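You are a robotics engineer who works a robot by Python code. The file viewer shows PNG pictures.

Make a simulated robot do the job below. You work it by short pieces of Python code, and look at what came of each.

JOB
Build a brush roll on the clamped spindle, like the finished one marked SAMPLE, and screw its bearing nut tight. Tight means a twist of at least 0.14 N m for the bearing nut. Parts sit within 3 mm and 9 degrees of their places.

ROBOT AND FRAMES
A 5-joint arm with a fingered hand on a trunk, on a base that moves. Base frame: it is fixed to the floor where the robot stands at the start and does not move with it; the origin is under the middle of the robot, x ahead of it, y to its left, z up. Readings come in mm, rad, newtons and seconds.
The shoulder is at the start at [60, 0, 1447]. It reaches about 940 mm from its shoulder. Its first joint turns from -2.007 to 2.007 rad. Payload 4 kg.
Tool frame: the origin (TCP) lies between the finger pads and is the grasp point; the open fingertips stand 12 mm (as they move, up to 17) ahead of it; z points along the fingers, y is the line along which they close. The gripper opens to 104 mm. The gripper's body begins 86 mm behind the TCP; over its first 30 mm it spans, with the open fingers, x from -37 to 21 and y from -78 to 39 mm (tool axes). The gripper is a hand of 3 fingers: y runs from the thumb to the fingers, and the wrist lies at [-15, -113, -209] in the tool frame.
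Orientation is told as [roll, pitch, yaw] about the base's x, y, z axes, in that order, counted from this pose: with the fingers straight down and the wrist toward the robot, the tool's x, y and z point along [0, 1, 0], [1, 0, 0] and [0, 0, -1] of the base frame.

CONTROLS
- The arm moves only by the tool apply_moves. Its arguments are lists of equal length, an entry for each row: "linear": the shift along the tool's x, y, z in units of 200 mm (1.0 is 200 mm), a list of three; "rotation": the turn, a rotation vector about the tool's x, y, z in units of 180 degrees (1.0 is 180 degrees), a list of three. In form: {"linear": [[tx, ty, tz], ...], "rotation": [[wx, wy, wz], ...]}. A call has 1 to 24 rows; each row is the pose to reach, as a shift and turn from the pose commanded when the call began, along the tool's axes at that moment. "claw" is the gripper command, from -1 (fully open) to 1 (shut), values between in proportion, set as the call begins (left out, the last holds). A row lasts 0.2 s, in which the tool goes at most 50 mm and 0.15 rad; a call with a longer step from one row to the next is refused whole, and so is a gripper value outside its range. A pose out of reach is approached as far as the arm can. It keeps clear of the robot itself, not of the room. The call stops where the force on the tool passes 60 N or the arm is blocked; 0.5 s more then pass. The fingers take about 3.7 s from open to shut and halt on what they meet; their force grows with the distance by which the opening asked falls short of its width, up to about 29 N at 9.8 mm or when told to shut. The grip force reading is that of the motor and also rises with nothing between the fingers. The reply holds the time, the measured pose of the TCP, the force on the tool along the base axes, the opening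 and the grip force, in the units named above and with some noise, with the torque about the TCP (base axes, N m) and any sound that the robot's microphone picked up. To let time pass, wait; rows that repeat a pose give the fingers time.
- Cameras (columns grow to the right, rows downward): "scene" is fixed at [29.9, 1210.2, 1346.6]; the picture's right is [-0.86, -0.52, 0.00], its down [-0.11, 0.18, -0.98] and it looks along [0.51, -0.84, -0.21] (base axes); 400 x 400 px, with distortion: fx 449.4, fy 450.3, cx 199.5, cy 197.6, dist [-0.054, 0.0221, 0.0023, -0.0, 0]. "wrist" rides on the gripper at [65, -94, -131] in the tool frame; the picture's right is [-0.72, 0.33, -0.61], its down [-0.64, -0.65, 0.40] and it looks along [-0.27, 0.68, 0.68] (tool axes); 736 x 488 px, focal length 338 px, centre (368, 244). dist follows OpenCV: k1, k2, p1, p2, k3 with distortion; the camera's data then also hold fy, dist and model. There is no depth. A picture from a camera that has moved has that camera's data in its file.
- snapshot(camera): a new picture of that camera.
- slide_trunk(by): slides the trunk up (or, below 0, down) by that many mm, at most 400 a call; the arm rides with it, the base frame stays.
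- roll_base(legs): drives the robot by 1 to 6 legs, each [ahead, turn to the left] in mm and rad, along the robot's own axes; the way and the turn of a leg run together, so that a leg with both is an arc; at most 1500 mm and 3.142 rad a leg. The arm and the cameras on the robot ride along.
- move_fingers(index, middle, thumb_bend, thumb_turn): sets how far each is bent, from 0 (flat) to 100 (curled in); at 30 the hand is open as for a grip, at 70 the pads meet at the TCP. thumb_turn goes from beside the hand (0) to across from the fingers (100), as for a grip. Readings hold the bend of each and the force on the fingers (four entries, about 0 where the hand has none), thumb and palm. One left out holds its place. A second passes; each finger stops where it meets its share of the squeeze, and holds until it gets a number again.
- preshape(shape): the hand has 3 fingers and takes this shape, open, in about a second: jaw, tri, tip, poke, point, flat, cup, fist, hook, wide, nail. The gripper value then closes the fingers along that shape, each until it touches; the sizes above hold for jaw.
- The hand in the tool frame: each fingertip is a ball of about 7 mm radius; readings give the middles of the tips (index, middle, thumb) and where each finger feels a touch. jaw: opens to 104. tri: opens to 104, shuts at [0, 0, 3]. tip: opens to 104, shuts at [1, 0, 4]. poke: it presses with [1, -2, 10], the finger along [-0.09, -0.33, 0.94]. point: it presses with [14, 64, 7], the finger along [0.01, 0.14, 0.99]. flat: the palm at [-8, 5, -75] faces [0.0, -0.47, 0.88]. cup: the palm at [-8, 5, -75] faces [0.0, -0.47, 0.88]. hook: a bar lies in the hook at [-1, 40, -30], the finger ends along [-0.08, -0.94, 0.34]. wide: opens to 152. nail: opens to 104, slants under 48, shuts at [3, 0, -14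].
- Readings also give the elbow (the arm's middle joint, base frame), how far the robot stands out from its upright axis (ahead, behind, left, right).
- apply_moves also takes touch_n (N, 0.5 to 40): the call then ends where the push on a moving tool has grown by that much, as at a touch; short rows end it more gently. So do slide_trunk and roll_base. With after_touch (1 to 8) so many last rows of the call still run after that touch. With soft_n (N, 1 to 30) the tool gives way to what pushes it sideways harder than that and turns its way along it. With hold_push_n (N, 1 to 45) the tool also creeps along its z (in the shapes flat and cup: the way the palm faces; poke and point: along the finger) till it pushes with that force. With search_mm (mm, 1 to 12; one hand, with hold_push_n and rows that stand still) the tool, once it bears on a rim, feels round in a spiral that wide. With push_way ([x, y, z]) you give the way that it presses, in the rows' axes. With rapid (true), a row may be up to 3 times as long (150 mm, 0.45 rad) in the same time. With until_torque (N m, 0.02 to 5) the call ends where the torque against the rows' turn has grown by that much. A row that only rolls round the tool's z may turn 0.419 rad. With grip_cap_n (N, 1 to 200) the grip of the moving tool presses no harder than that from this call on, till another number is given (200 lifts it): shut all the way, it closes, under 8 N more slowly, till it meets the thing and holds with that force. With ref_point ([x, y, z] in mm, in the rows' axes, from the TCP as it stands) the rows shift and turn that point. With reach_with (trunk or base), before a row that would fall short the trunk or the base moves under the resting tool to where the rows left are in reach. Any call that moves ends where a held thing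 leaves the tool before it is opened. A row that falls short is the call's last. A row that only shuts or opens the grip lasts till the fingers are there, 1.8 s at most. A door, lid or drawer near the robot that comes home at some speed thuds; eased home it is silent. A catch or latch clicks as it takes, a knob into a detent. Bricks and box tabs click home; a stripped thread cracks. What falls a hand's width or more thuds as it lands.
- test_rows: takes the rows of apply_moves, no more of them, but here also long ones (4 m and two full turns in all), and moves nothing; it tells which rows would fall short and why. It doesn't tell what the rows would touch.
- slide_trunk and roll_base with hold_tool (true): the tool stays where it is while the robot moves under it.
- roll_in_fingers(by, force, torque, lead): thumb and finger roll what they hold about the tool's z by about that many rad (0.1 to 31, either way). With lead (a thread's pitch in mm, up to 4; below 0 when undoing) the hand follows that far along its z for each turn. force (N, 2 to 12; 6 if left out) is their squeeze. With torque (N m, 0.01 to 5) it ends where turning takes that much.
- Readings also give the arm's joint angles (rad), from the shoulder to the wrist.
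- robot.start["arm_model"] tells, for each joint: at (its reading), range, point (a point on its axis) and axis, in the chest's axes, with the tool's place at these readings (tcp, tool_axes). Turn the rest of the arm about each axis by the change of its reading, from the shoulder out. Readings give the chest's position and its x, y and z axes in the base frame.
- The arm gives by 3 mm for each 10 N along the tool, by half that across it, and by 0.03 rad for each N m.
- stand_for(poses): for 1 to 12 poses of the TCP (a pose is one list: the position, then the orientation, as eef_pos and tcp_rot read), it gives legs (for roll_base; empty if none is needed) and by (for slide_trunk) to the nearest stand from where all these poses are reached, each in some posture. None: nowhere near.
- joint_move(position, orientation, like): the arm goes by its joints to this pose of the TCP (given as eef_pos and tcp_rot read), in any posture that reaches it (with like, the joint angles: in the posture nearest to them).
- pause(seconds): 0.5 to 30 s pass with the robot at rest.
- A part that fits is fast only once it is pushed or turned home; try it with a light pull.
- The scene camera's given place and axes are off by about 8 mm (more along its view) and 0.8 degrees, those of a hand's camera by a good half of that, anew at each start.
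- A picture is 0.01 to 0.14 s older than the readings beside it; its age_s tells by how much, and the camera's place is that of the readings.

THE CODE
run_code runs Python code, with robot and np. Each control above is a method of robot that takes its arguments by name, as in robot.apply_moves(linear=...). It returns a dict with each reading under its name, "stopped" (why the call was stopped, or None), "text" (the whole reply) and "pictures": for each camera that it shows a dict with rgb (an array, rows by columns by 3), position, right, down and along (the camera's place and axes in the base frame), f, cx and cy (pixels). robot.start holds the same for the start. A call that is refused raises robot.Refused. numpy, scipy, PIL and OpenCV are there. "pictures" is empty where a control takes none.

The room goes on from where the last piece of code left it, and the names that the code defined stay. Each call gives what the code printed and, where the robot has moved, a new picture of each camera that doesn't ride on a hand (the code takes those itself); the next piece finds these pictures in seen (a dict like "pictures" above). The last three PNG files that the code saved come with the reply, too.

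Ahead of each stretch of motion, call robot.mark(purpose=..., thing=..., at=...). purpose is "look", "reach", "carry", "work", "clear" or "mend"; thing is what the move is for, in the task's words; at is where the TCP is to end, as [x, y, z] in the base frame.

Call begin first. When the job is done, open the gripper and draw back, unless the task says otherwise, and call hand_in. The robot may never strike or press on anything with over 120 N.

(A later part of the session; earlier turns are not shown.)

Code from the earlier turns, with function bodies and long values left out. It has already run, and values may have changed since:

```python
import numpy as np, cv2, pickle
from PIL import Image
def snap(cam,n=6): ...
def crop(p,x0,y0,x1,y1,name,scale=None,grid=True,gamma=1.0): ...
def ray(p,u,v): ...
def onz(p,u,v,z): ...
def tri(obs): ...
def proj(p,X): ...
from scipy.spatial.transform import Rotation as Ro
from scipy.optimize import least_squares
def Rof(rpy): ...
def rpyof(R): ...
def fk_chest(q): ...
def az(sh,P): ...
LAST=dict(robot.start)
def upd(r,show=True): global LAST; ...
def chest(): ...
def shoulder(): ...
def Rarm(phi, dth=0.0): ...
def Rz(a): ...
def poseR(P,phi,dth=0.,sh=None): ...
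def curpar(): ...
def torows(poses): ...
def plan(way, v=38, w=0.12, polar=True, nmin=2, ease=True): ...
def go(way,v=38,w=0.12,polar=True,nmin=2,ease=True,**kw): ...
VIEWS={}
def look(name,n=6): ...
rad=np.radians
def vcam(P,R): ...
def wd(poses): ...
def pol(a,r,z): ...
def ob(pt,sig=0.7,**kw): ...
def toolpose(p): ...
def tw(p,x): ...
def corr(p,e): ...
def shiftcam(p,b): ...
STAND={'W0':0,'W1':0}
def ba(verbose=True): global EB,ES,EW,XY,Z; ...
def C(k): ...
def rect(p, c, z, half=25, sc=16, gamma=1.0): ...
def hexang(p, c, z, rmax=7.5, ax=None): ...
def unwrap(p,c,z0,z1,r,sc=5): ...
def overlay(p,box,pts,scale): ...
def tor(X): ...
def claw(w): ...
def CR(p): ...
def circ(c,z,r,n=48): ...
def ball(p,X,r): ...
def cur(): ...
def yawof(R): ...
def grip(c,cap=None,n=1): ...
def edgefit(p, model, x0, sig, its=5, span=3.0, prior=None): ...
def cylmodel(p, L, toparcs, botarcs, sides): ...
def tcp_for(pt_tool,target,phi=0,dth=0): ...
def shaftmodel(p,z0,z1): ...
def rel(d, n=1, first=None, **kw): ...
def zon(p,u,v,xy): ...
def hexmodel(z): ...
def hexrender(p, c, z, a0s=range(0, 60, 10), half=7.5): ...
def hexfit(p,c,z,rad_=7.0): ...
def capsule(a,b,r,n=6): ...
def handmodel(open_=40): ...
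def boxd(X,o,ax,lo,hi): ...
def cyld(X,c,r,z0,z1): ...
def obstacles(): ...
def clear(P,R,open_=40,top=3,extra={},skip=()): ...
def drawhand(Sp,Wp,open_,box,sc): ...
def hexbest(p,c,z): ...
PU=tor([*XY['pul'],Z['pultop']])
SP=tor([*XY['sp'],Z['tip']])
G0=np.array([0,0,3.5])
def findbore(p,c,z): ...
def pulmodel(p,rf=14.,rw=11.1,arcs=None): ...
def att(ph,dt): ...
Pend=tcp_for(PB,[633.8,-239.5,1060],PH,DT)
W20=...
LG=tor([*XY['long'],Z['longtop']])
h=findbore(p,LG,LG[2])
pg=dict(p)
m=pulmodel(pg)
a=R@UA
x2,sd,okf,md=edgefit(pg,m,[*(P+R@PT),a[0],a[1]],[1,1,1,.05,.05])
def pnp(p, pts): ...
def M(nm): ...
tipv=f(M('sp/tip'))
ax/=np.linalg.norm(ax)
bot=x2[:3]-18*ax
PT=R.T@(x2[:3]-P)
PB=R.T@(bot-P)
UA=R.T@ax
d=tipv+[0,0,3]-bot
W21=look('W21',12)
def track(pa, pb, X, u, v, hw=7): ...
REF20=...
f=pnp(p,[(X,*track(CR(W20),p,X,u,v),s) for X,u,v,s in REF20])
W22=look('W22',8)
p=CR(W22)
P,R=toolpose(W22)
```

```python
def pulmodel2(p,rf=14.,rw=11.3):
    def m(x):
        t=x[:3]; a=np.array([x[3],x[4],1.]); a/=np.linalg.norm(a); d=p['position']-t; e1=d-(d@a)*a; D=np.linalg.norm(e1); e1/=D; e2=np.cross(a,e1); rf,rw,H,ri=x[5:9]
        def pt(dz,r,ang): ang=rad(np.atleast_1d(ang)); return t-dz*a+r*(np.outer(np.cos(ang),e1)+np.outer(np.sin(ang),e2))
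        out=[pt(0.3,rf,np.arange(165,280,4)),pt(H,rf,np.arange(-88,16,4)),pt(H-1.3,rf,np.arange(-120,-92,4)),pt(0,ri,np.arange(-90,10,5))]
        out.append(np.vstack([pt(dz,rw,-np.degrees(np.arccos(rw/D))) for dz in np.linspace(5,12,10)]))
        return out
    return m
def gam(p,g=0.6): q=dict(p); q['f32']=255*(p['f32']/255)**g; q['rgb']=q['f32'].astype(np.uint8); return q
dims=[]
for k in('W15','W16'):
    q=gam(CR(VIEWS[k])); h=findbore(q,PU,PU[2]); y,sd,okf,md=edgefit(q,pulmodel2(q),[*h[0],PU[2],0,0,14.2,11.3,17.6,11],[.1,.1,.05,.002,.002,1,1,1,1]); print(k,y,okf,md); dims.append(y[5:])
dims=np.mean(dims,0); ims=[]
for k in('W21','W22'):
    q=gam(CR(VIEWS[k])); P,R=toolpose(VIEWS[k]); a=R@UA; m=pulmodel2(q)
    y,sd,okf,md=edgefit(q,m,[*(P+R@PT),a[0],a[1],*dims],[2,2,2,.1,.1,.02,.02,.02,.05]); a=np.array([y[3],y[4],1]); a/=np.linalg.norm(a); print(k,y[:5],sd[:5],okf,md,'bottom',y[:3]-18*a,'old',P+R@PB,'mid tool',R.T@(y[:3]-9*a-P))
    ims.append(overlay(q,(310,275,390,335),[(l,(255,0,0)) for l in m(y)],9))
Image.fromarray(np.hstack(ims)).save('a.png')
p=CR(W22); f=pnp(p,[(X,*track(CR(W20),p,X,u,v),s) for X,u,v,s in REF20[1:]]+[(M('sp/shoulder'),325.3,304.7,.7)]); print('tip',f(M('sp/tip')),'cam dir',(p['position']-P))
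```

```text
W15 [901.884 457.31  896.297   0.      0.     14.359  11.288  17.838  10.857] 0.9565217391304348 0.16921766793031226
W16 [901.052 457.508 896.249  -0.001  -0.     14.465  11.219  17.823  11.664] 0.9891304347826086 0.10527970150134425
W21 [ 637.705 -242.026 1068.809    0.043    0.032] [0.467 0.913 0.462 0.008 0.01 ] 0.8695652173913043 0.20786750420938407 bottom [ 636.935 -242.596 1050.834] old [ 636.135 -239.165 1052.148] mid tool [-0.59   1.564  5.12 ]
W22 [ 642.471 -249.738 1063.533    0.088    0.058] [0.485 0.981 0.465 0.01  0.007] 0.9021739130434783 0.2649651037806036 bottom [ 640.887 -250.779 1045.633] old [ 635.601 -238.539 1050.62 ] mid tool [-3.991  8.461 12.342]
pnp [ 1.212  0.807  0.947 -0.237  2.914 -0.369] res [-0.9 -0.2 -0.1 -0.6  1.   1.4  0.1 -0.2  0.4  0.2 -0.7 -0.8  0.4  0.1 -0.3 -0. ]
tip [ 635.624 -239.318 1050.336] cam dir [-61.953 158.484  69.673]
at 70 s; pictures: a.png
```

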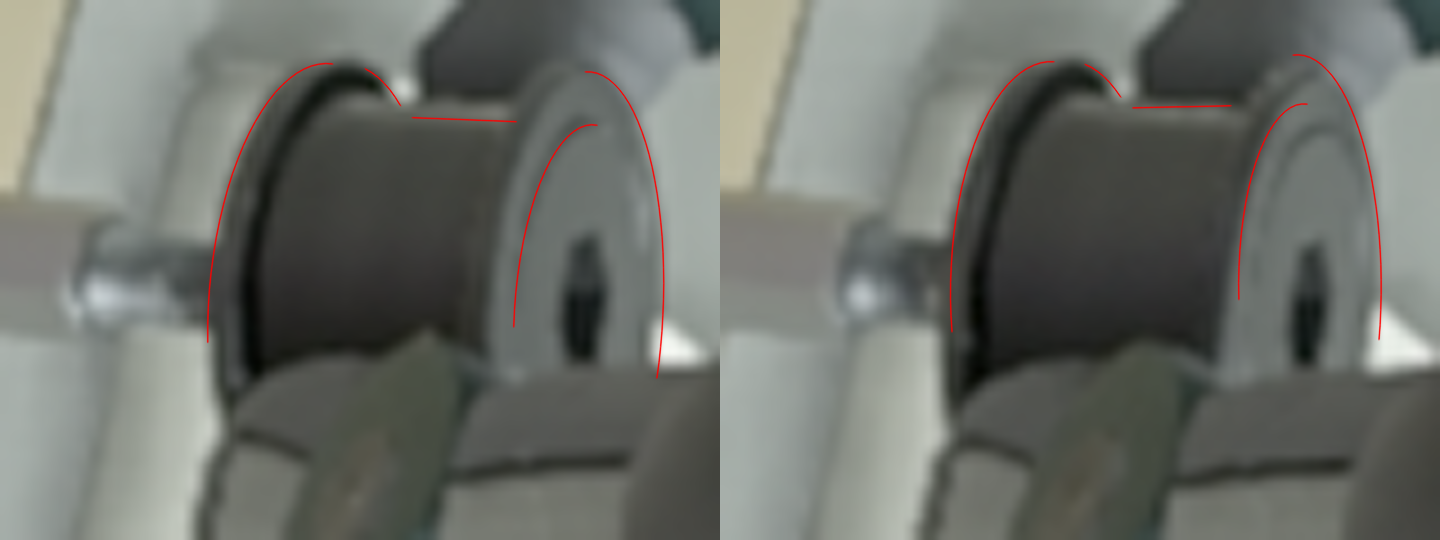

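```python
def relpath(pts,**kw):
    P,R=cur(); return upd(robot.apply_moves(linear=[(R.T@np.array(d,float)/200).tolist() for d in pts],rotation=[[0,0,0]]*len(pts),**kw))
robot.mark(purpose='mend',thing='pulley',at=[635,-237,1035])
r=relpath([[-0.85,2.15,0.3]]+[[-0.85,2.15,-z] for z in np.linspace(1.5,27,11)],touch_n=5)
W23=look('W23',8); p=CR(W23); P,R=toolpose(W23); print('bottom',P+R@PB); crop(W23,280,260,410,375,'b.png',gamma=0.7)
```

```text
{'stopped': None, 'time': 72.9, 'eef_pos': [632.8, -236.7, 1034.3], 'tcp_rot': [-0.631, -0.02, -0.267], 'wrist_force': [-0.5, 1.2, 0.8], 'moment': [0.0, -0.03, 0.03], 'gripper_width': 19.2, 'grip_force': 10.1, 'finger forces': [8.8, 0.0, 0.0, 0.0, 9.8, 0.0], 'fingertips': [[1.3, 16.0, 3.4], [-7.8, -2.8, -58.4], [1.2, -16.2, 3.1]], 'joint angles': [1.587, 1.14, 0.0, 1.84, 0.0, -0.724, -0.866]}
    ['touch: [[0.0, 12.4, 4.2], -, [0.5, -11.4, 3.3]]', "joints allow a turn about the tool's z of: [0.0, 0.0]"]
bottom [ 633.561 -237.41  1022.725]
at 73 s; pictures: scene, b.png
```

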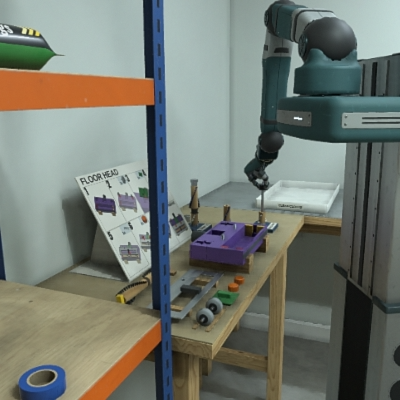

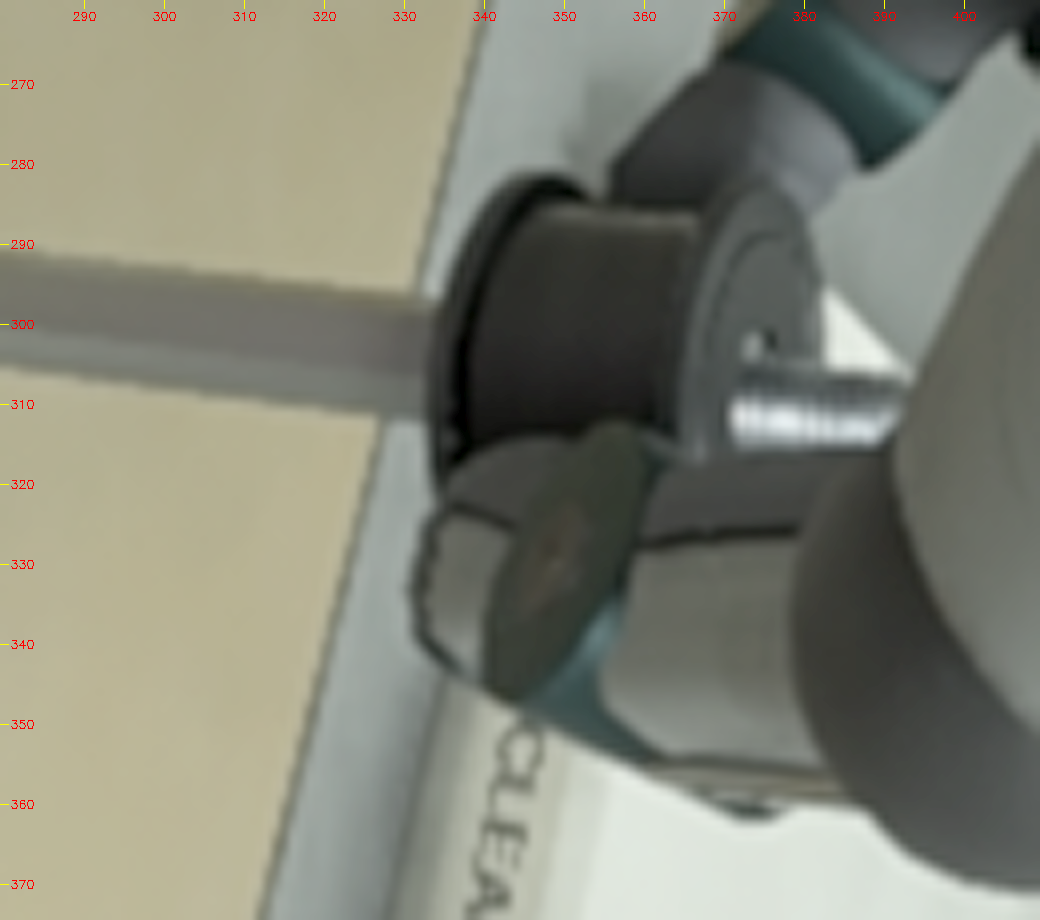

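```python
P,R=cur(); GP=np.array([-0.2,0.8,4.4]); G=P+R@GP; print(G)
AX=np.array([634.6,-239.6]); robot.mark(purpose='carry',thing='pulley',at=[634,-238,952])
way=[(tcp_for(GP,[*AX,z],rad(a)),rad(a),0) for z,a in ((1020,60),(995,63),(957,63))]
print(clear(*plan(way)[-1],24,2))
go(way,v=14,w=0.09,grip_cap_n=3,claw=1)
P,R=cur(); print(P+R@GP)
if not LAST['stopped'] and np.linalg.norm(LAST['wrist_force'])<8:
    r=rel([0,0,947.5-(P+R@GP)[2]],n=3,touch_n=3)
W24=look('W24',8); P,R=toolpose(W24); print(P+R@GP); crop(W24,230,230,460,400,'b.png',gamma=0.7)
```

```text
[ 634.186 -239.624 1030.743]
[(14.6, 'cam', 'head'), (71.9, 'index', 'table')]
{'stopped': None, 'time': 75.1, 'eef_pos': [633.9, -236.1, 959.3], 'tcp_rot': [-0.871, 0.001, -0.112], 'wrist_force': [-0.3, 2.1, 0.5], 'moment': [-0.03, 0.01, -0.01], 'gripper_width': 17.1, 'grip_force': 3.4, 'finger forces': [3.0, 0.0, 0.0, 0.1, 4.1, 0.1], 'fingertips': [[-0.5, 17.0, 4.5], [-7.8, -3.2, -53.6], [1.0, -17.7, 3.4]], 'joint angles': [1.573, 1.424, 0.0, 1.681, 0.0, -0.991, -1.103]}
    ['touch: [[-1.9, 10.4, 5.7], -, [0.2, -10.9, 3.8]]', "joints allow a turn about the tool's z of: [0.0, 0.0]"]
[ 633.775 -239.072  955.89 ]
{'stopped': None, 'time': 76.0, 'eef_pos': [634.5, -234.5, 953.1], 'tcp_rot': [-0.871, 0.001, -0.112], 'wrist_force': [-1.2, 0.5, 1.8], 'moment': [0.01, 0.01, -0.02], 'gripper_width': 17.1, 'grip_force': 3.3, 'finger forces': [2.5, 0.0, 0.0, 0.0, 4.4, 0.0], 'fingertips': [[-0.5, 17.0, 4.5], [-7.8, -3.2, -53.6], [-0.5, -17.6, 2.3]], 'joint angles': [1.573, 1.445, 0.0, 1.662, 0.0, -0.995, -1.103]}
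    ['touch: [[-0.4, 11.0, 4.9], -, [0.3, -12.1, 4.1]]', "joints allow a turn about the tool's z of: [0.0, 0.0]"]
[ 634.579 -238.908  948.546]
at 76 s; pictures: scene, b.png
```

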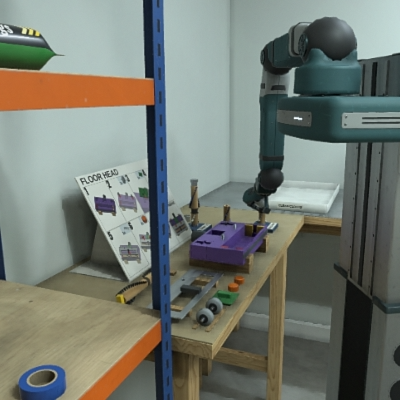

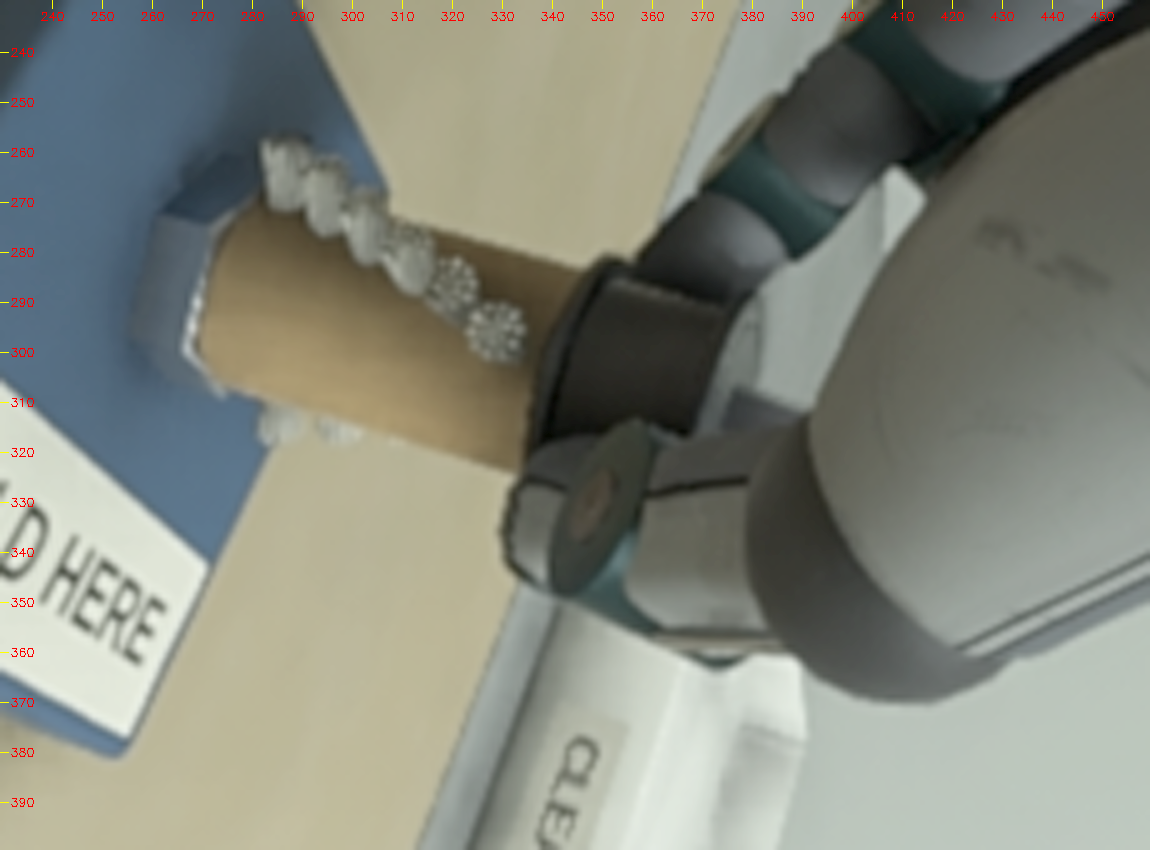

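```python
STACK=958; LG=np.array([753.9,-194.8,Z['longtop']])
EX=dict(spindle=lambda X:np.minimum(cyld(X,[634.3,-239.7],4.5,890,1050),cyld(X,[634.3,-239.7],15,890,STACK)),long=lambda X:cyld(X,LG,17,878,958.5))
def gw(G,a,dt=0): return (tcp_for(G0,G,rad(a),rad(dt)),rad(a),rad(dt))
way=[gw([639,-205,966],62),gw([662,-178,1000],44),gw([720,-180,1005],4),gw([LG[0],LG[1],976],-24)]
ps_=plan(way,v=30,w=0.145); print(len(ps_))
for P,R in ps_: print(np.round(P),clear(P,R,46,2,EX))
if min(clear(P,R,46,1,EX)[0][0] for P,R in ps_)>4:
    robot.mark(purpose='clear',thing='pulley',at=way[0][0].tolist()); grip(claw(46),200)
    robot.mark(purpose='reach',thing='long brush sleeve',at=[LG[0],LG[1],952]); go(way,v=30,w=0.145)
    W25=look('W25',10); p=CR(W25); P,R=toolpose(W25); h=findbore(p,LG,LG[2]); print(h,'G',P+R@G0); crop(W25,0,0,736,488,'a.png',scale=2)
```

```text
14
[ 635. -225.  956.] [(8.2, 'cam', 'head'), (9.2, 'index', 'spindle')]
[ 638. -204.  967.] [(21.3, 'cam', 'head'), (22.6, 'thumb', 'spindle')]
[ 650. -190.  986.] [(38.4, 'thumb', 'spindle'), (46.8, 'index', 'spindle')]
[ 657. -181.  998.] [(50.0, 'thumb', 'spindle'), (55.3, 'index', 'long')]
[ 664. -175. 1004.] [(53.9, 'index', 'long'), (59.0, 'thumb', 'spindle')]
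[ 675. -171. 1005.] [(49.1, 'index', 'long'), (66.0, 'thumb', 'spindle')]
[ 687. -172. 1007.] [(43.8, 'index', 'long'), (71.8, 'thumb', 'spindle')]
[ 700. -174. 1008.] [(40.0, 'index', 'long'), (75.8, 'middle', 'spindle')]
[ 712. -177. 1008.] [(38.9, 'index', 'long'), (66.7, 'thumb', 'long')]
[ 723. -181. 1008.] [(38.7, 'index', 'long'), (58.1, 'thumb', 'long')]
[ 733. -184. 1003.] [(33.6, 'index', 'long'), (47.1, 'thumb', 'long')]
[ 742. -189.  994.] [(24.2, 'index', 'long'), (33.0, 'thumb', 'long')]
[ 750. -193.  984.] [(16.7, 'index', 'long'), (20.8, 'thumb', 'long')]
[ 753. -195.  979.] [(14.3, 'index', 'long'), (14.7, 'thumb', 'long')]
{'stopped': None, 'time': 77.4, 'eef_pos': [634.2, -236.3, 952.9], 'tcp_rot': [-0.871, 0.001, -0.112], 'wrist_force': [0.4, -0.1, 0.5], 'moment': [-0.01, 0.03, 0.0], 'gripper_width': 44.8, 'grip_force': 0.0, 'finger forces': [0.0, 0.0, 0.1, 0.1, 0.0, 0.0], 'fingertips': [[0.2, 30.0, 3.2], [-8.5, -3.8, -46.9], [0.2, -30.5, 3.0]], 'joint angles': [1.573, 1.447, 0.0, 1.656, 0.0, -0.991, -1.103]}
    ['mean force: [-0.26, 0.37, 0.69]', "joints allow a turn about the tool's z of: [0.0, 0.0]"]
{'stopped': None, 'time': 80.6, 'eef_pos': [752.4, -194.3, 980.3], 'tcp_rot': [0.26, 0.004, -1.13], 'wrist_force': [-0.8, 0.4, 0.3], 'moment': [0.01, -0.06, -0.01], 'gripper_width': 44.9, 'grip_force': 0.1, 'finger forces': [0.1, 0.1, 0.0, 0.0, 0.0, 0.1], 'fingertips': [[0.2, 30.0, 3.2], [-8.5, -3.8, -46.9], [0.2, -30.5, 3.0]], 'joint angles': [1.466, 1.307, 0.0, 1.478, 0.0, -0.332, 0.419]}
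    ["joints allow a turn about the tool's z of: [0.0, 0.0]"]
(array([ 754.508, -196.457]), np.float64(4.246144866243941), np.float64(8.738890110844038), np.float64(0.2527678396513674), np.float64(0.03189478010661096)) G [ 753.999 -194.241  977.244]
at 81 s; pictures: scene, a.png
```

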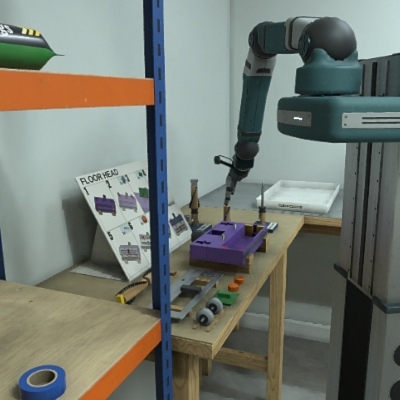

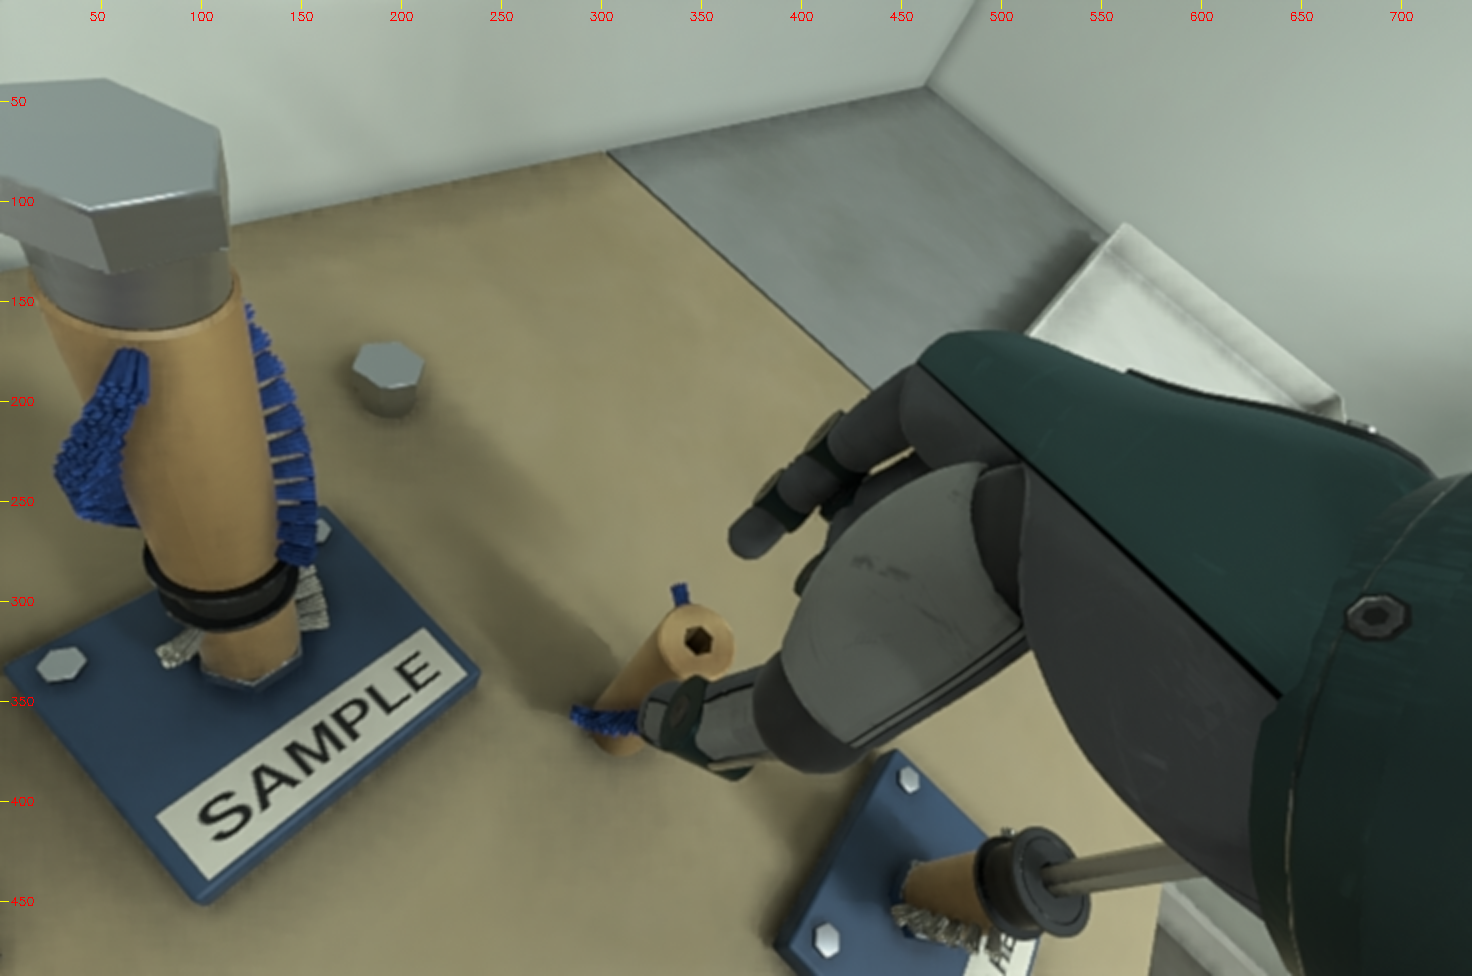

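```python
STAND['W25']=2
r=rel([0,-0.8,-29],n=3,claw=claw(42))
W26=look('W26',8); p=CR(W26); P,R=toolpose(W26); h=findbore(p,LG,LG[2]); G=P+R@G0; print(h,'G',G)
if np.linalg.norm(h[0]-G[:2])<3.2:
    grip(1,10)
    W27=look('W27',12); p=CR(W27); P,R=toolpose(W27); h=findbore(p,LG,LG[2]); print(h,P+R@G0); crop(W27,270,250,430,400,'a.png')
```

```text
{'stopped': None, 'time': 81.6, 'eef_pos': [752.3, -195.2, 950.8], 'tcp_rot': [0.258, 0.004, -1.13], 'wrist_force': [0.1, 0.2, 0.0], 'moment': [-0.01, -0.02, 0.01], 'gripper_width': 43.0, 'grip_force': 0.1, 'finger forces': [0.0, 0.0, 0.0, 0.0, 0.0, 0.0], 'fingertips': [[-0.1, 28.1, 4.3], [-8.5, -3.8, -46.9], [0.1, -28.7, 2.7]], 'joint angles': [1.468, 1.391, 0.0, 1.401, 0.0, -0.337, 0.419]}
    ["joints allow a turn about the tool's z of: [0.0, 0.0]"]
(array([ 752.659, -197.285]), np.float64(4.358927797378526), np.float64(9.462373753466995), np.float64(0.22384978635136496), np.float64(0.056032044635952905)) G [ 752.68  -196.466  946.995]
{'stopped': None, 'time': 83.1, 'eef_pos': [752.2, -195.2, 951.0], 'tcp_rot': [0.258, 0.003, -1.13], 'wrist_force': [-0.7, -0.3, 0.9], 'moment': [-0.04, 0.03, 0.01], 'gripper_width': 31.7, 'grip_force': 9.8, 'finger forces': [8.4, 0.0, 0.0, 0.1, 8.4, 0.0], 'fingertips': [[-0.5, 22.4, 3.7], [-8.7, -4.5, -53.3], [-0.1, -22.1, 3.2]], 'joint angles': [1.468, 1.391, 0.0, 1.401, 0.0, -0.339, 0.419]}
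    ['mean force: [-0.13, 0.17, 0.15]', 'touch: [[-0.3, 16.4, 3.2], -, [0.4, -16.0, 2.8]]', "joints allow a turn about the tool's z of: [0.0, 0.0]"]
(array([ 753.763, -199.811]), np.float64(4.2976426667339185), np.float64(8.087610822916155), np.float64(0.21416241780959377), np.float64(0.09097064836871387)) [ 752.619 -196.445  947.151]
at 83 s; pictures: scene, a.png
```

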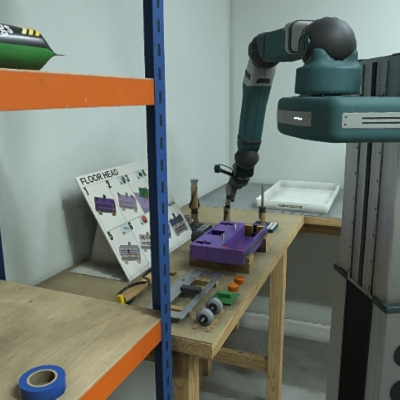

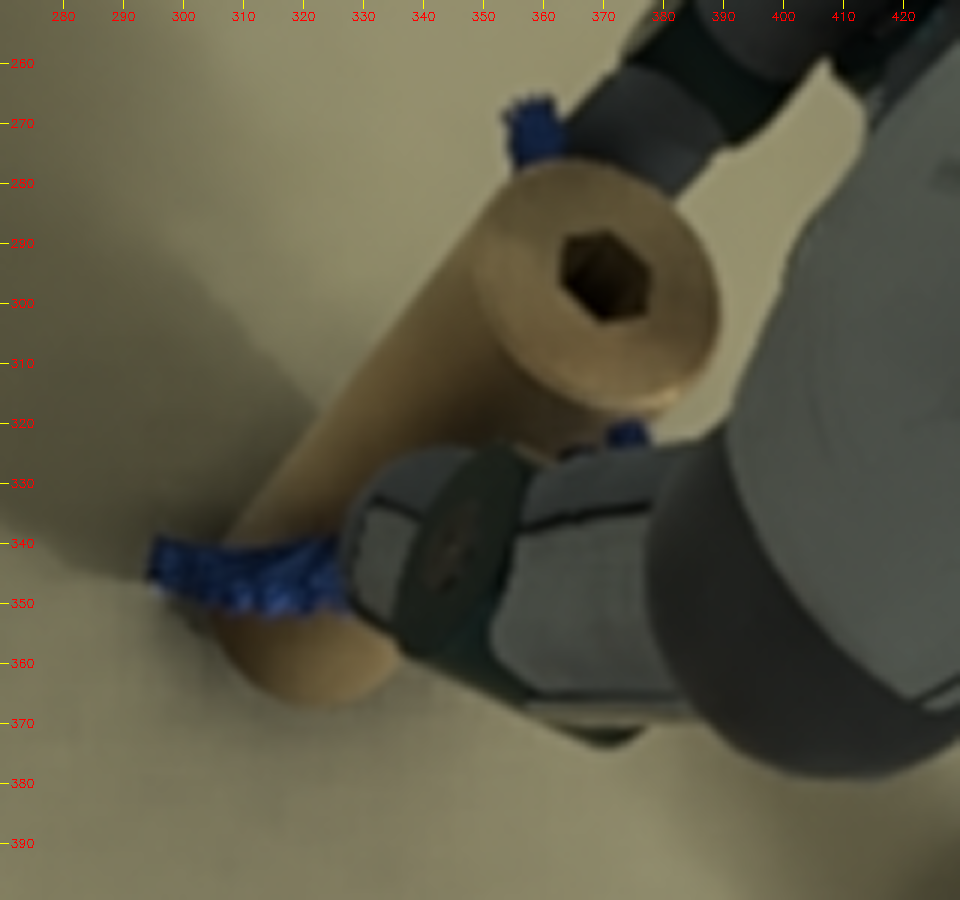

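```python
p=CR(W27); P,R=toolpose(W27); m=cylmodel(p,80,[(100,265)],[(-45,45)],[(-1,0.05,0.7)])
x,sd,okf,md=edgefit(p,m,[753.3,-198.8,959.3,-0.5,1.5,11.75],[2,2,1,2,2,0.1]); print(x,sd,okf,md)
HT=R.T@(x[:3]-P); HB=R.T@(x[:3]+[x[3],x[4],-80]-P); print(HT,HB)
Pend=tcp_for(HB,[634.3,-239.9,1076],rad(-24))
way=[(P+[0,0,60],rad(-24),0),(P+[-30,-10,165],rad(-24),0),(Pend+[35,14,6],rad(-24),0),(Pend,rad(-24),0)]
ps_=plan(way,v=42); print(np.round([a+b@HB for a,b in ps_]),min(clear(a,b,33,1)[0] for a,b in ps_))
robot.mark(purpose='carry',thing='long brush sleeve',at=[634,-239,1030]); go(way,v=42)
W28=look('W28',12); STAND['W28']=2; p=CR(W28); P,R=toolpose(W28); t0=P+R@HT; b0=P+R@HB
m=cylmodel(p,80,[(100,265)],[(-45,45)],[(-1,0.05,0.7)]); x,sd,okf,md=edgefit(p,m,[*t0,*(b0-t0)[:2],11.75],[1,1,.5,2,2,0.1]); print(x,sd,okf,md,b0)
Image.fromarray(overlay(p,(210,260,420,470),[(l,(255,0,0)) for l in m(x)]+[(circ(SP,SP[2],2.5),(0,255,0)),(circ(SP,Z['shoulder'],4.3),(0,255,0)),(circ(SP,957.5,14.3),(0,255,0))],5)).save('a.png'); crop(W28,285,345,345,400,'b.png')
S28=snap('scene',10); crop(S28,230,120,310,235,'c.png')
```

```text
[ 753.973 -198.891  959.256   -1.476    2.841   11.744] [0.154 0.691 0.817 0.266 0.438 0.077] 0.9833333333333333 0.09364121513501053
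[ 3.305  2.759 -8.154] [-17.462  -0.238  69.112]
[[ 753. -196.  894.]
 [ 753. -196.  925.]
 [ 751. -197.  962.]
 [ 742. -200.  999.]
 [ 728. -204. 1034.]
 [ 706. -212. 1063.]
 [ 676. -223. 1081.]
 [ 648. -234. 1080.]
 [ 634. -240. 1076.]] (76.7, 'index', 'table')
{'stopped': None, 'time': 85.4, 'eef_pos': [632.0, -239.7, 1146.3], 'tcp_rot': [0.263, -0.007, -1.331], 'wrist_force': [-0.4, -0.3, 0.3], 'moment': [0.02, -0.01, -0.02], 'gripper_width': 31.6, 'grip_force': 10.0, 'finger forces': [8.7, 0.0, 0.0, 0.2, 8.7, 0.0], 'fingertips': [[-0.5, 22.4, 3.7], [-9.3, -1.7, -59.1], [-1.7, -22.5, 2.6]], 'joint angles': [1.669, 0.812, 0.0, 1.915, 0.0, -0.281, 0.417]}
    ['touch: [[0.6, 17.1, 2.9], -, [-0.9, -16.7, 2.8]]', "joints allow a turn about the tool's z of: [0.0, 0.0]"]
[ 634.257 -242.166 1154.151   -1.149    1.813   11.721] [0.093 0.404 0.448 0.235 0.32  0.076] 1.0 0.09221507563134318 [ 634.102 -239.723 1074.164]
at 85 s; pictures: scene, a.png, b.png, c.png
```

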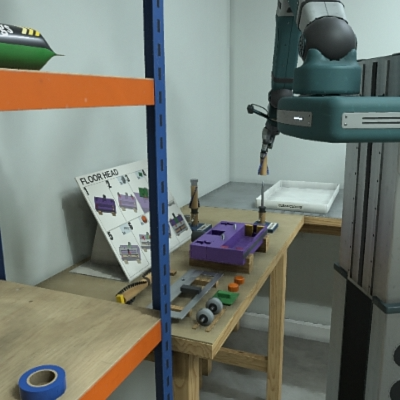

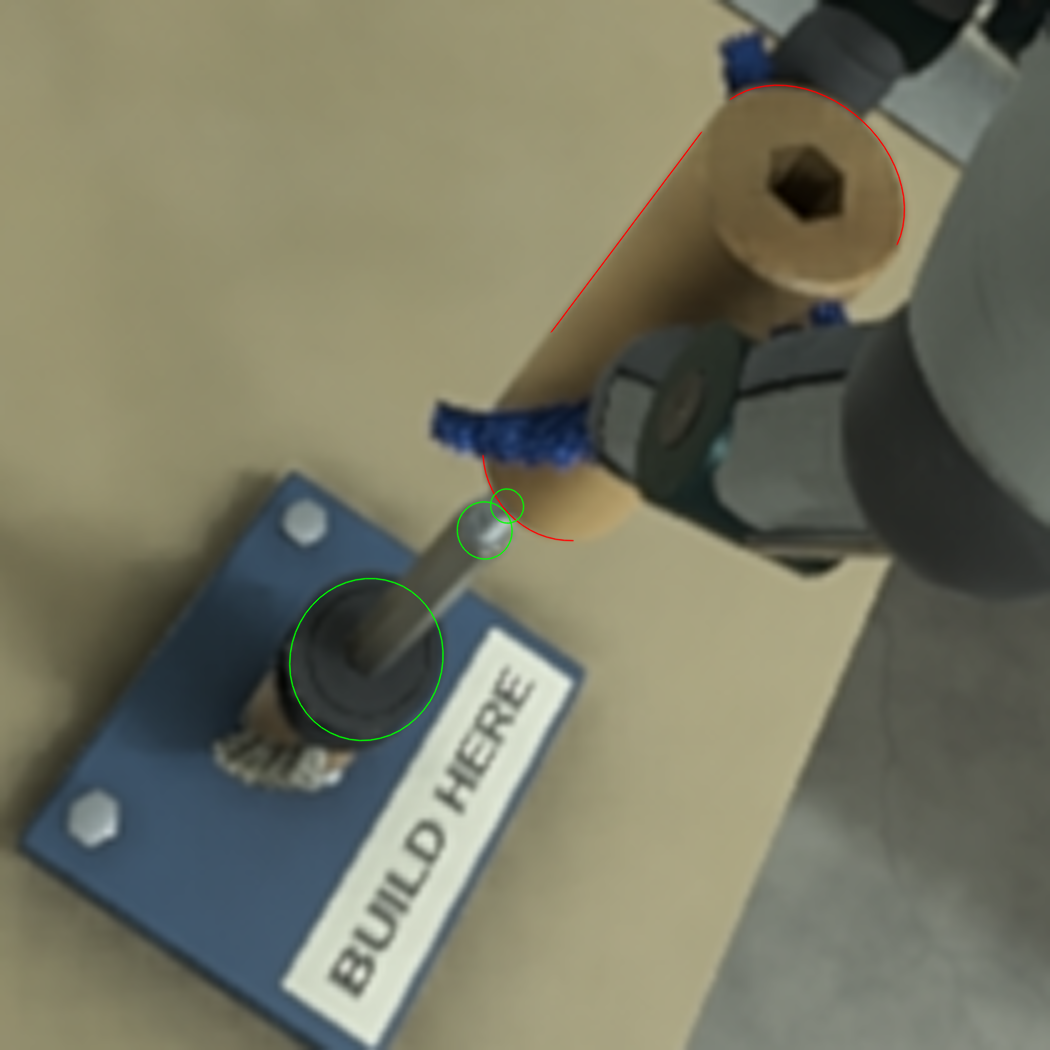

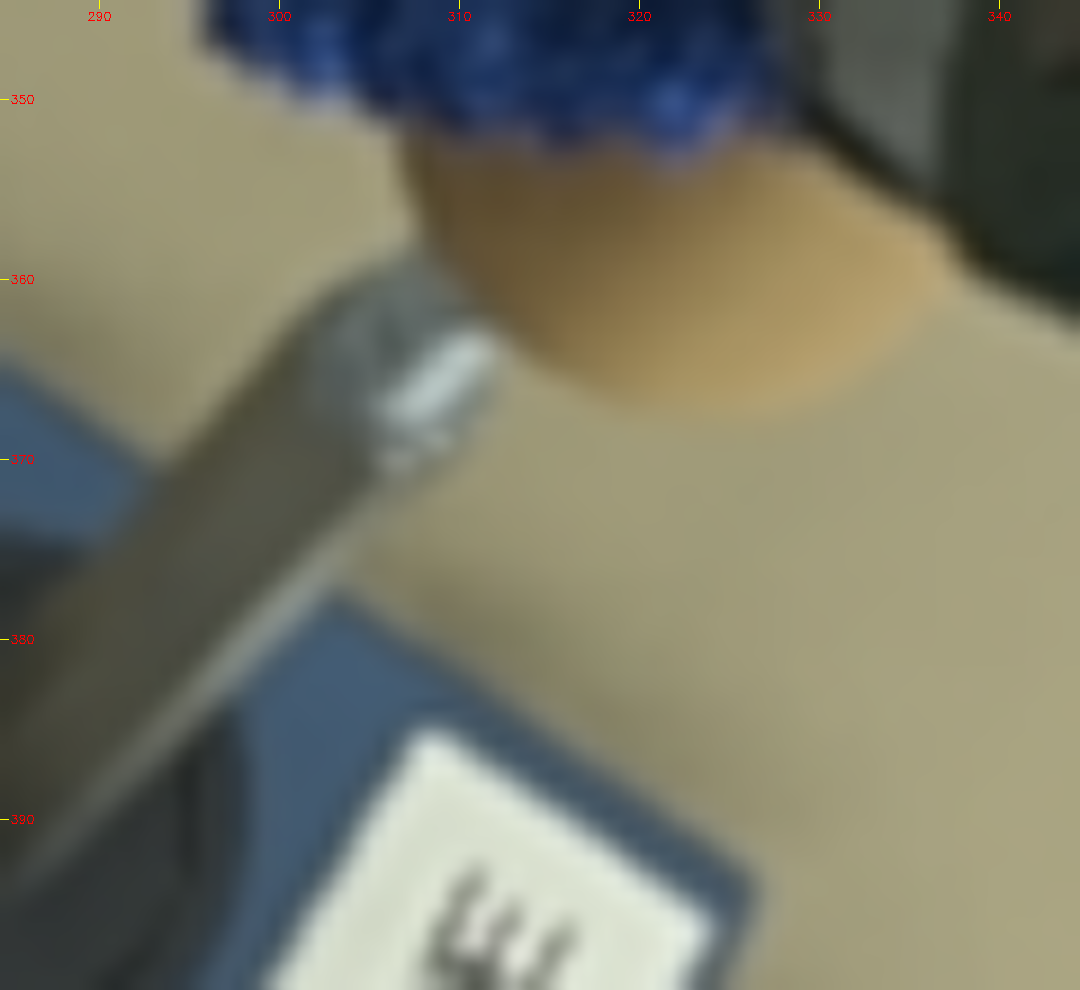

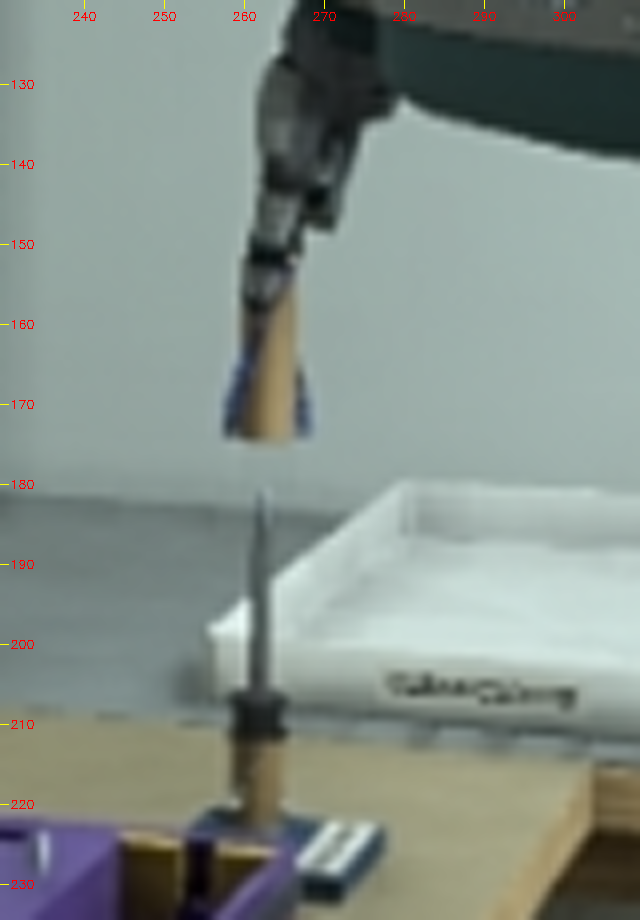

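```python
HT=R.T@(x[:3]-P); HB=R.T@(x[:3]+[x[3],x[4],-80]-P); print('bore',hexbest(p,x[:2],x[2]),hexang(p,x[:2],x[2]))
r=rel([1.2,0,-20.5],n=3)
W29=look('W29',12); p=CR(W29); P,R=toolpose(W29); print('bottom',P+R@HB)
def stackmodel(p,z1):
    def m(x):
        d=p['position'][:2]-x[:2]; d/=np.linalg.norm(d); n=np.array([-d[1],d[0]]); zz=np.linspace(985,z1,15); a0=np.arctan2(d[1],d[0])
        out=[np.c_[np.tile(x[:2]+sg*x[2]*n,(15,1)),zz] for sg in(1,-1)]
        for u,v,z in((95,150,957.5),(210,265,957.5)):
            t=a0+rad(np.arange(u,v,5)); out.append(np.c_[x[0]+x[3]*np.cos(t),x[1]+x[3]*np.sin(t),np.full(len(t),z)])
        return out
    return m
print(edgefit(CR(W28),stackmodel(CR(W28),1025),[634.3,-240,4.2,14.3],[2,2,.3,.1]))
y=edgefit(p,stackmodel(p,1020),[634.3,-240,4.2,14.3],[2,2,.3,.1]); print(y)
for X,u,v in ((onz(CR(W28),228.3,423.2,894),228.3,423.2),(onz(CR(W28),270.7,364,894),270.7,364)):
    print('shift of bolt',onz(p,*track(CR(W28),p,X,u,v),894)-X)
Image.fromarray(overlay(p,(230,260,420,450),[(l,(0,255,0)) for l in stackmodel(p,1030)(y[0])]+[(circ(P+R@HB,(P+R@HB)[2],11.75),(255,0,0))],5)).save('a.png')
```

```text
bore (57.4, 0.46) (array([ 633.413, -241.99 ]), np.float64(3.9999719767679793), np.float64(59.00447872972823), np.float64(0.11609830944868299), np.float64(0.33669490733553076))
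{'stopped': None, 'time': 86.4, 'eef_pos': [635.0, -238.9, 1128.0], 'tcp_rot': [0.265, -0.007, -1.329], 'wrist_force': [0.5, 0.3, -0.3], 'moment': [-0.02, 0.0, -0.03], 'gripper_width': 31.6, 'grip_force': 10.0, 'finger forces': [8.7, 0.1, 0.1, 0.0, 8.7, 0.1], 'fingertips': [[-0.5, 22.4, 3.7], [-9.3, -1.7, -59.1], [-1.7, -22.5, 2.6]], 'joint angles': [1.665, 0.862, 0.0, 1.894, 0.0, -0.312, 0.419]}
    ['touch: [[-0.6, 17.6, 2.2], -, [-0.4, -16.0, 2.4]]', "joints allow a turn about the tool's z of: [0.0, 0.0]"]
bottom [ 635.392 -238.671 1054.756]
(array([ 635.192, -241.175,    3.797,   14.326]), array([0.092, 0.31 , 0.1  , 0.102]), np.float64(0.9038461538461539), np.float64(0.3565210317657068))
(array([ 634.738, -239.945,    3.787,   14.315]), array([0.078, 0.251, 0.087, 0.097]), np.float64(0.9230769230769231), np.float64(0.1873087876142991))
shift of bolt [-0.446  1.221  0.   ]
shift of bolt [-0.558  1.325  0.   ]
at 86 s; pictures: scene, a.png
```

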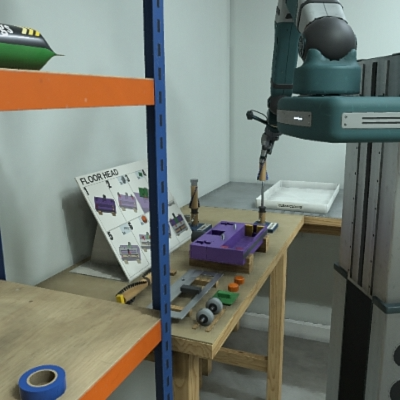

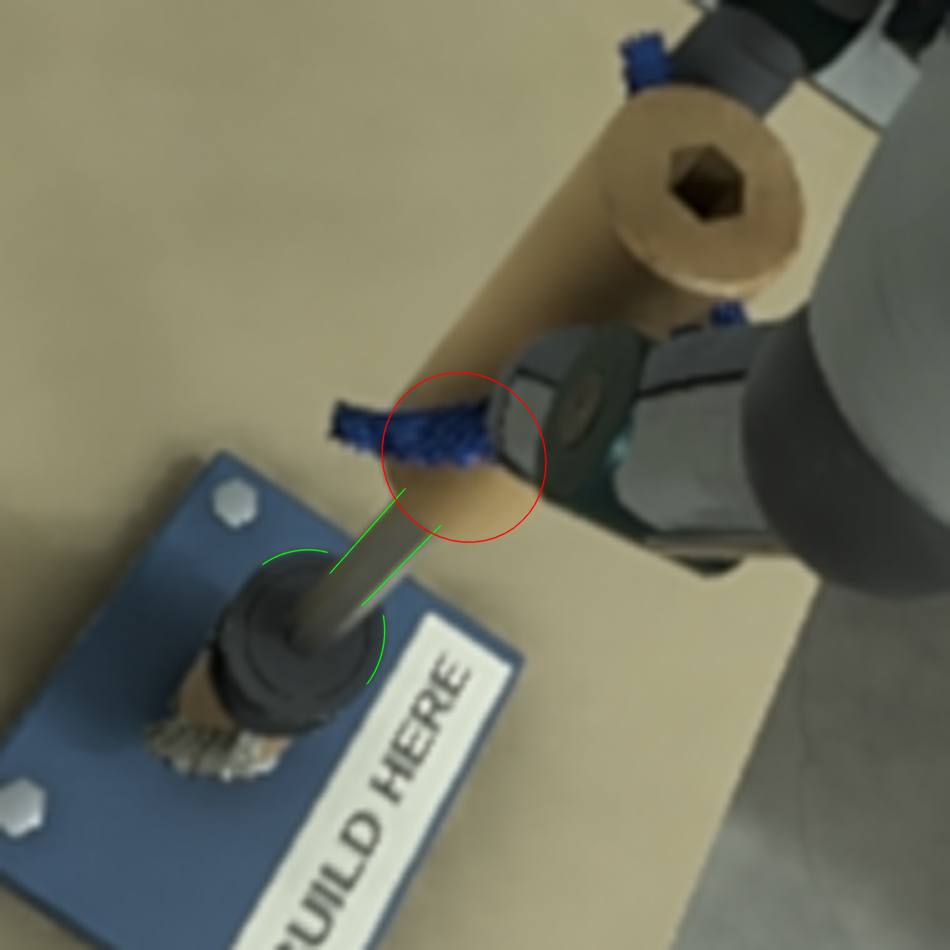

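```python
r=rel([0,0,-14.5],n=6,first=[-1.0,-0.5,0],touch_n=4)
P,R=cur(); print('bottom',P+R@HB,curpar())
if not r['stopped']:
    GL=np.array([-0.6,0.3,3.0]); G=P+R@GL
    def gl(d,a,dt=0.8): return (tcp_for(GL,G+np.array(d),rad(a),rad(dt)),poseR(tcp_for(GL,G+np.array(d),rad(a),rad(dt)),rad(a),rad(dt)))
    ps_=[gl([0,0.2,-.5],-21),gl([0,.4,-1],-17.5),gl([0,.6,-1.3],-14),gl([0,.8,-1.6],-10.5),gl([0.8,1,-3],-10.5)]+[gl([0.5,1,-z],-10.5) for z in np.arange(5.5,26,2.5)]
    r=upd(robot.apply_moves(**torows(ps_),touch_n=6))
W30=look('W30',12); p=CR(W30); P,R=toolpose(W30); t0=P+R@GL+[0,0,12]; h=findbore(p,t0,t0[2]); print('G',P+R@GL,h,hexbest(p,h[0],t0[2])); crop(W30,220,250,420,420,'a.png')
```

```text
{'stopped': None, 'time': 88.0, 'eef_pos': [634.0, -239.5, 1111.4], 'tcp_rot': [0.262, -0.006, -1.328], 'wrist_force': [1.0, -0.7, 0.1], 'moment': [0.03, 0.01, -0.02], 'gripper_width': 31.6, 'grip_force': 10.0, 'finger forces': [8.8, 0.0, 0.0, 0.1, 8.8, 0.0], 'fingertips': [[-0.5, 22.4, 3.7], [-9.3, -1.7, -59.1], [-1.7, -22.5, 2.6]], 'joint angles': [1.669, 0.902, 0.0, 1.878, 0.0, -0.333, 0.417]}
    ['touch: [[-0.6, 16.8, 3.9], -, [-1.2, -16.2, 3.2]]', "joints allow a turn about the tool's z of: [0.0, 0.0]"]
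bottom [ 632.455 -241.358 1039.198] (np.float64(-0.41680227910897716), np.float64(0.008350047155599949))
{'stopped': None, 'time': 91.1, 'eef_pos': [636.2, -238.6, 1087.6], 'tcp_rot': [0.111, -0.006, -1.134], 'wrist_force': [0.2, 0.5, 0.2], 'moment': [0.02, 0.01, 0.03], 'gripper_width': 31.5, 'grip_force': 9.6, 'finger forces': [9.0, 0.0, 0.1, 0.0, 8.8, 0.1], 'fingertips': [[-0.5, 22.4, 3.7], [-9.3, -1.7, -59.1], [0.6, -22.3, 2.9]], 'joint angles': [1.653, 0.96, 0.0, 1.815, 0.0, -0.293, 0.183]}
    ['touch: [[-0.2, 17.2, 2.9], -, [-1.5, -16.2, 2.4]]', "joints allow a turn about the tool's z of: [0.0, 0.0]"]
G [ 634.764 -239.391 1084.048] (array([ 635.445, -240.996]), np.float64(4.079020721200918), np.float64(8.497503080015262), np.float64(0.16376923642422334), np.float64(0.2432134716200411)) (7.1, 0.46)
at 91 s; pictures: scene, a.png
```

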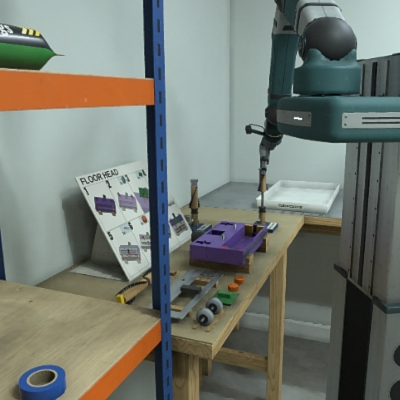

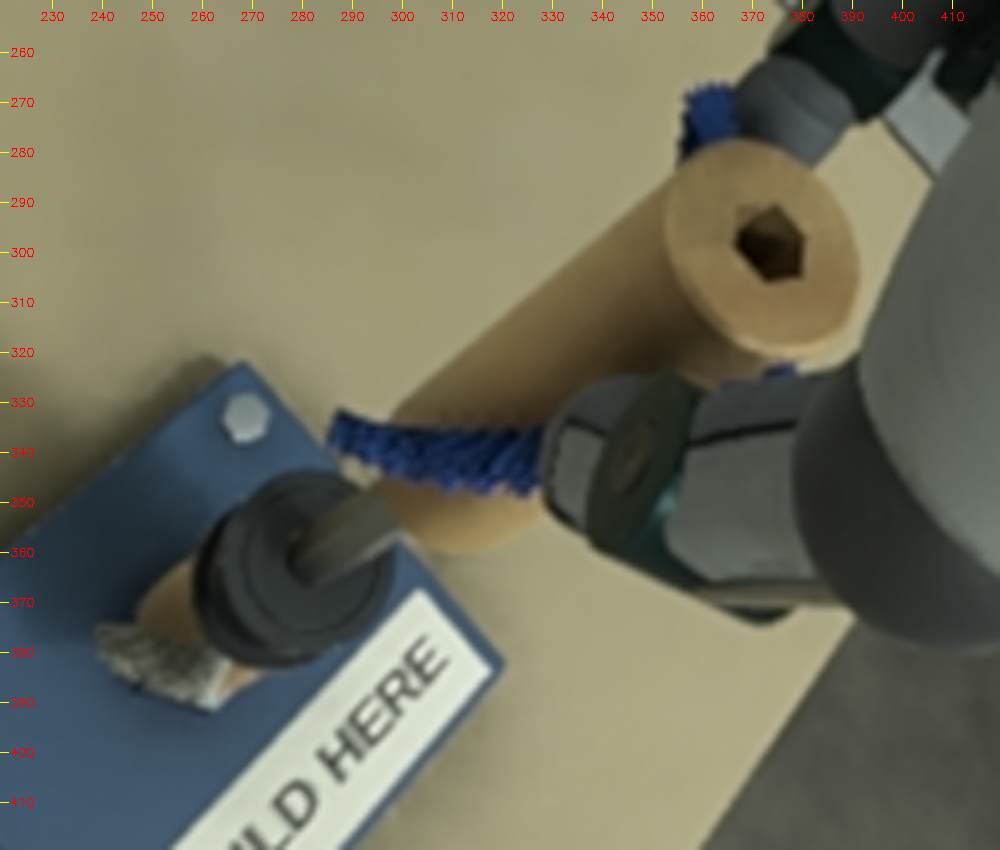

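```python
r=relpath([[0,0,-z] for z in list(np.arange(5,56,5))+[57.5,59.5,61,62.5,64]],touch_n=5)
W31=look('W31',12); p=CR(W31); P,R=toolpose(W31); print('G',P+R@GL); crop(W31,250,240,430,400,'a.png')
S31=snap('scene',12); crop(S31,180,160,290,240,'c.png')
```

```text
{'stopped': "stopped in row 14: the force on the tool changed by as much as was asked; the commanded pose now lies on the row's line, as far along as the tool got", 'time': 94.5, 'eef_pos': [635.1, -238.4, 1031.1], 'tcp_rot': [0.113, -0.006, -1.134], 'wrist_force': [-2.1, -1.2, -0.2], 'moment': [-0.03, -0.01, -0.01], 'gripper_width': 31.4, 'grip_force': 10.2, 'finger forces': [9.0, 0.0, 0.1, 0.1, 9.1, 0.1], 'fingertips': [[-0.5, 22.4, 3.7], [-9.3, -1.7, -59.1], [-0.6, -21.9, 2.9]], 'joint angles': [1.653, 1.11, 0.0, 1.731, 0.0, -0.361, 0.185]}
    ['touch: [[0.0, 17.2, 3.5], -, [-1.5, -15.1, 3.2]]', "joints allow a turn about the tool's z of: [0.0, 0.0]", "stopped in row 14: the force on the tool changed by as much as was asked; the commanded pose now lies on the row's line, as far along as the tool got"]
G [ 635.208 -239.381 1027.939]
at 94 s; pictures: scene, a.png, c.png
```

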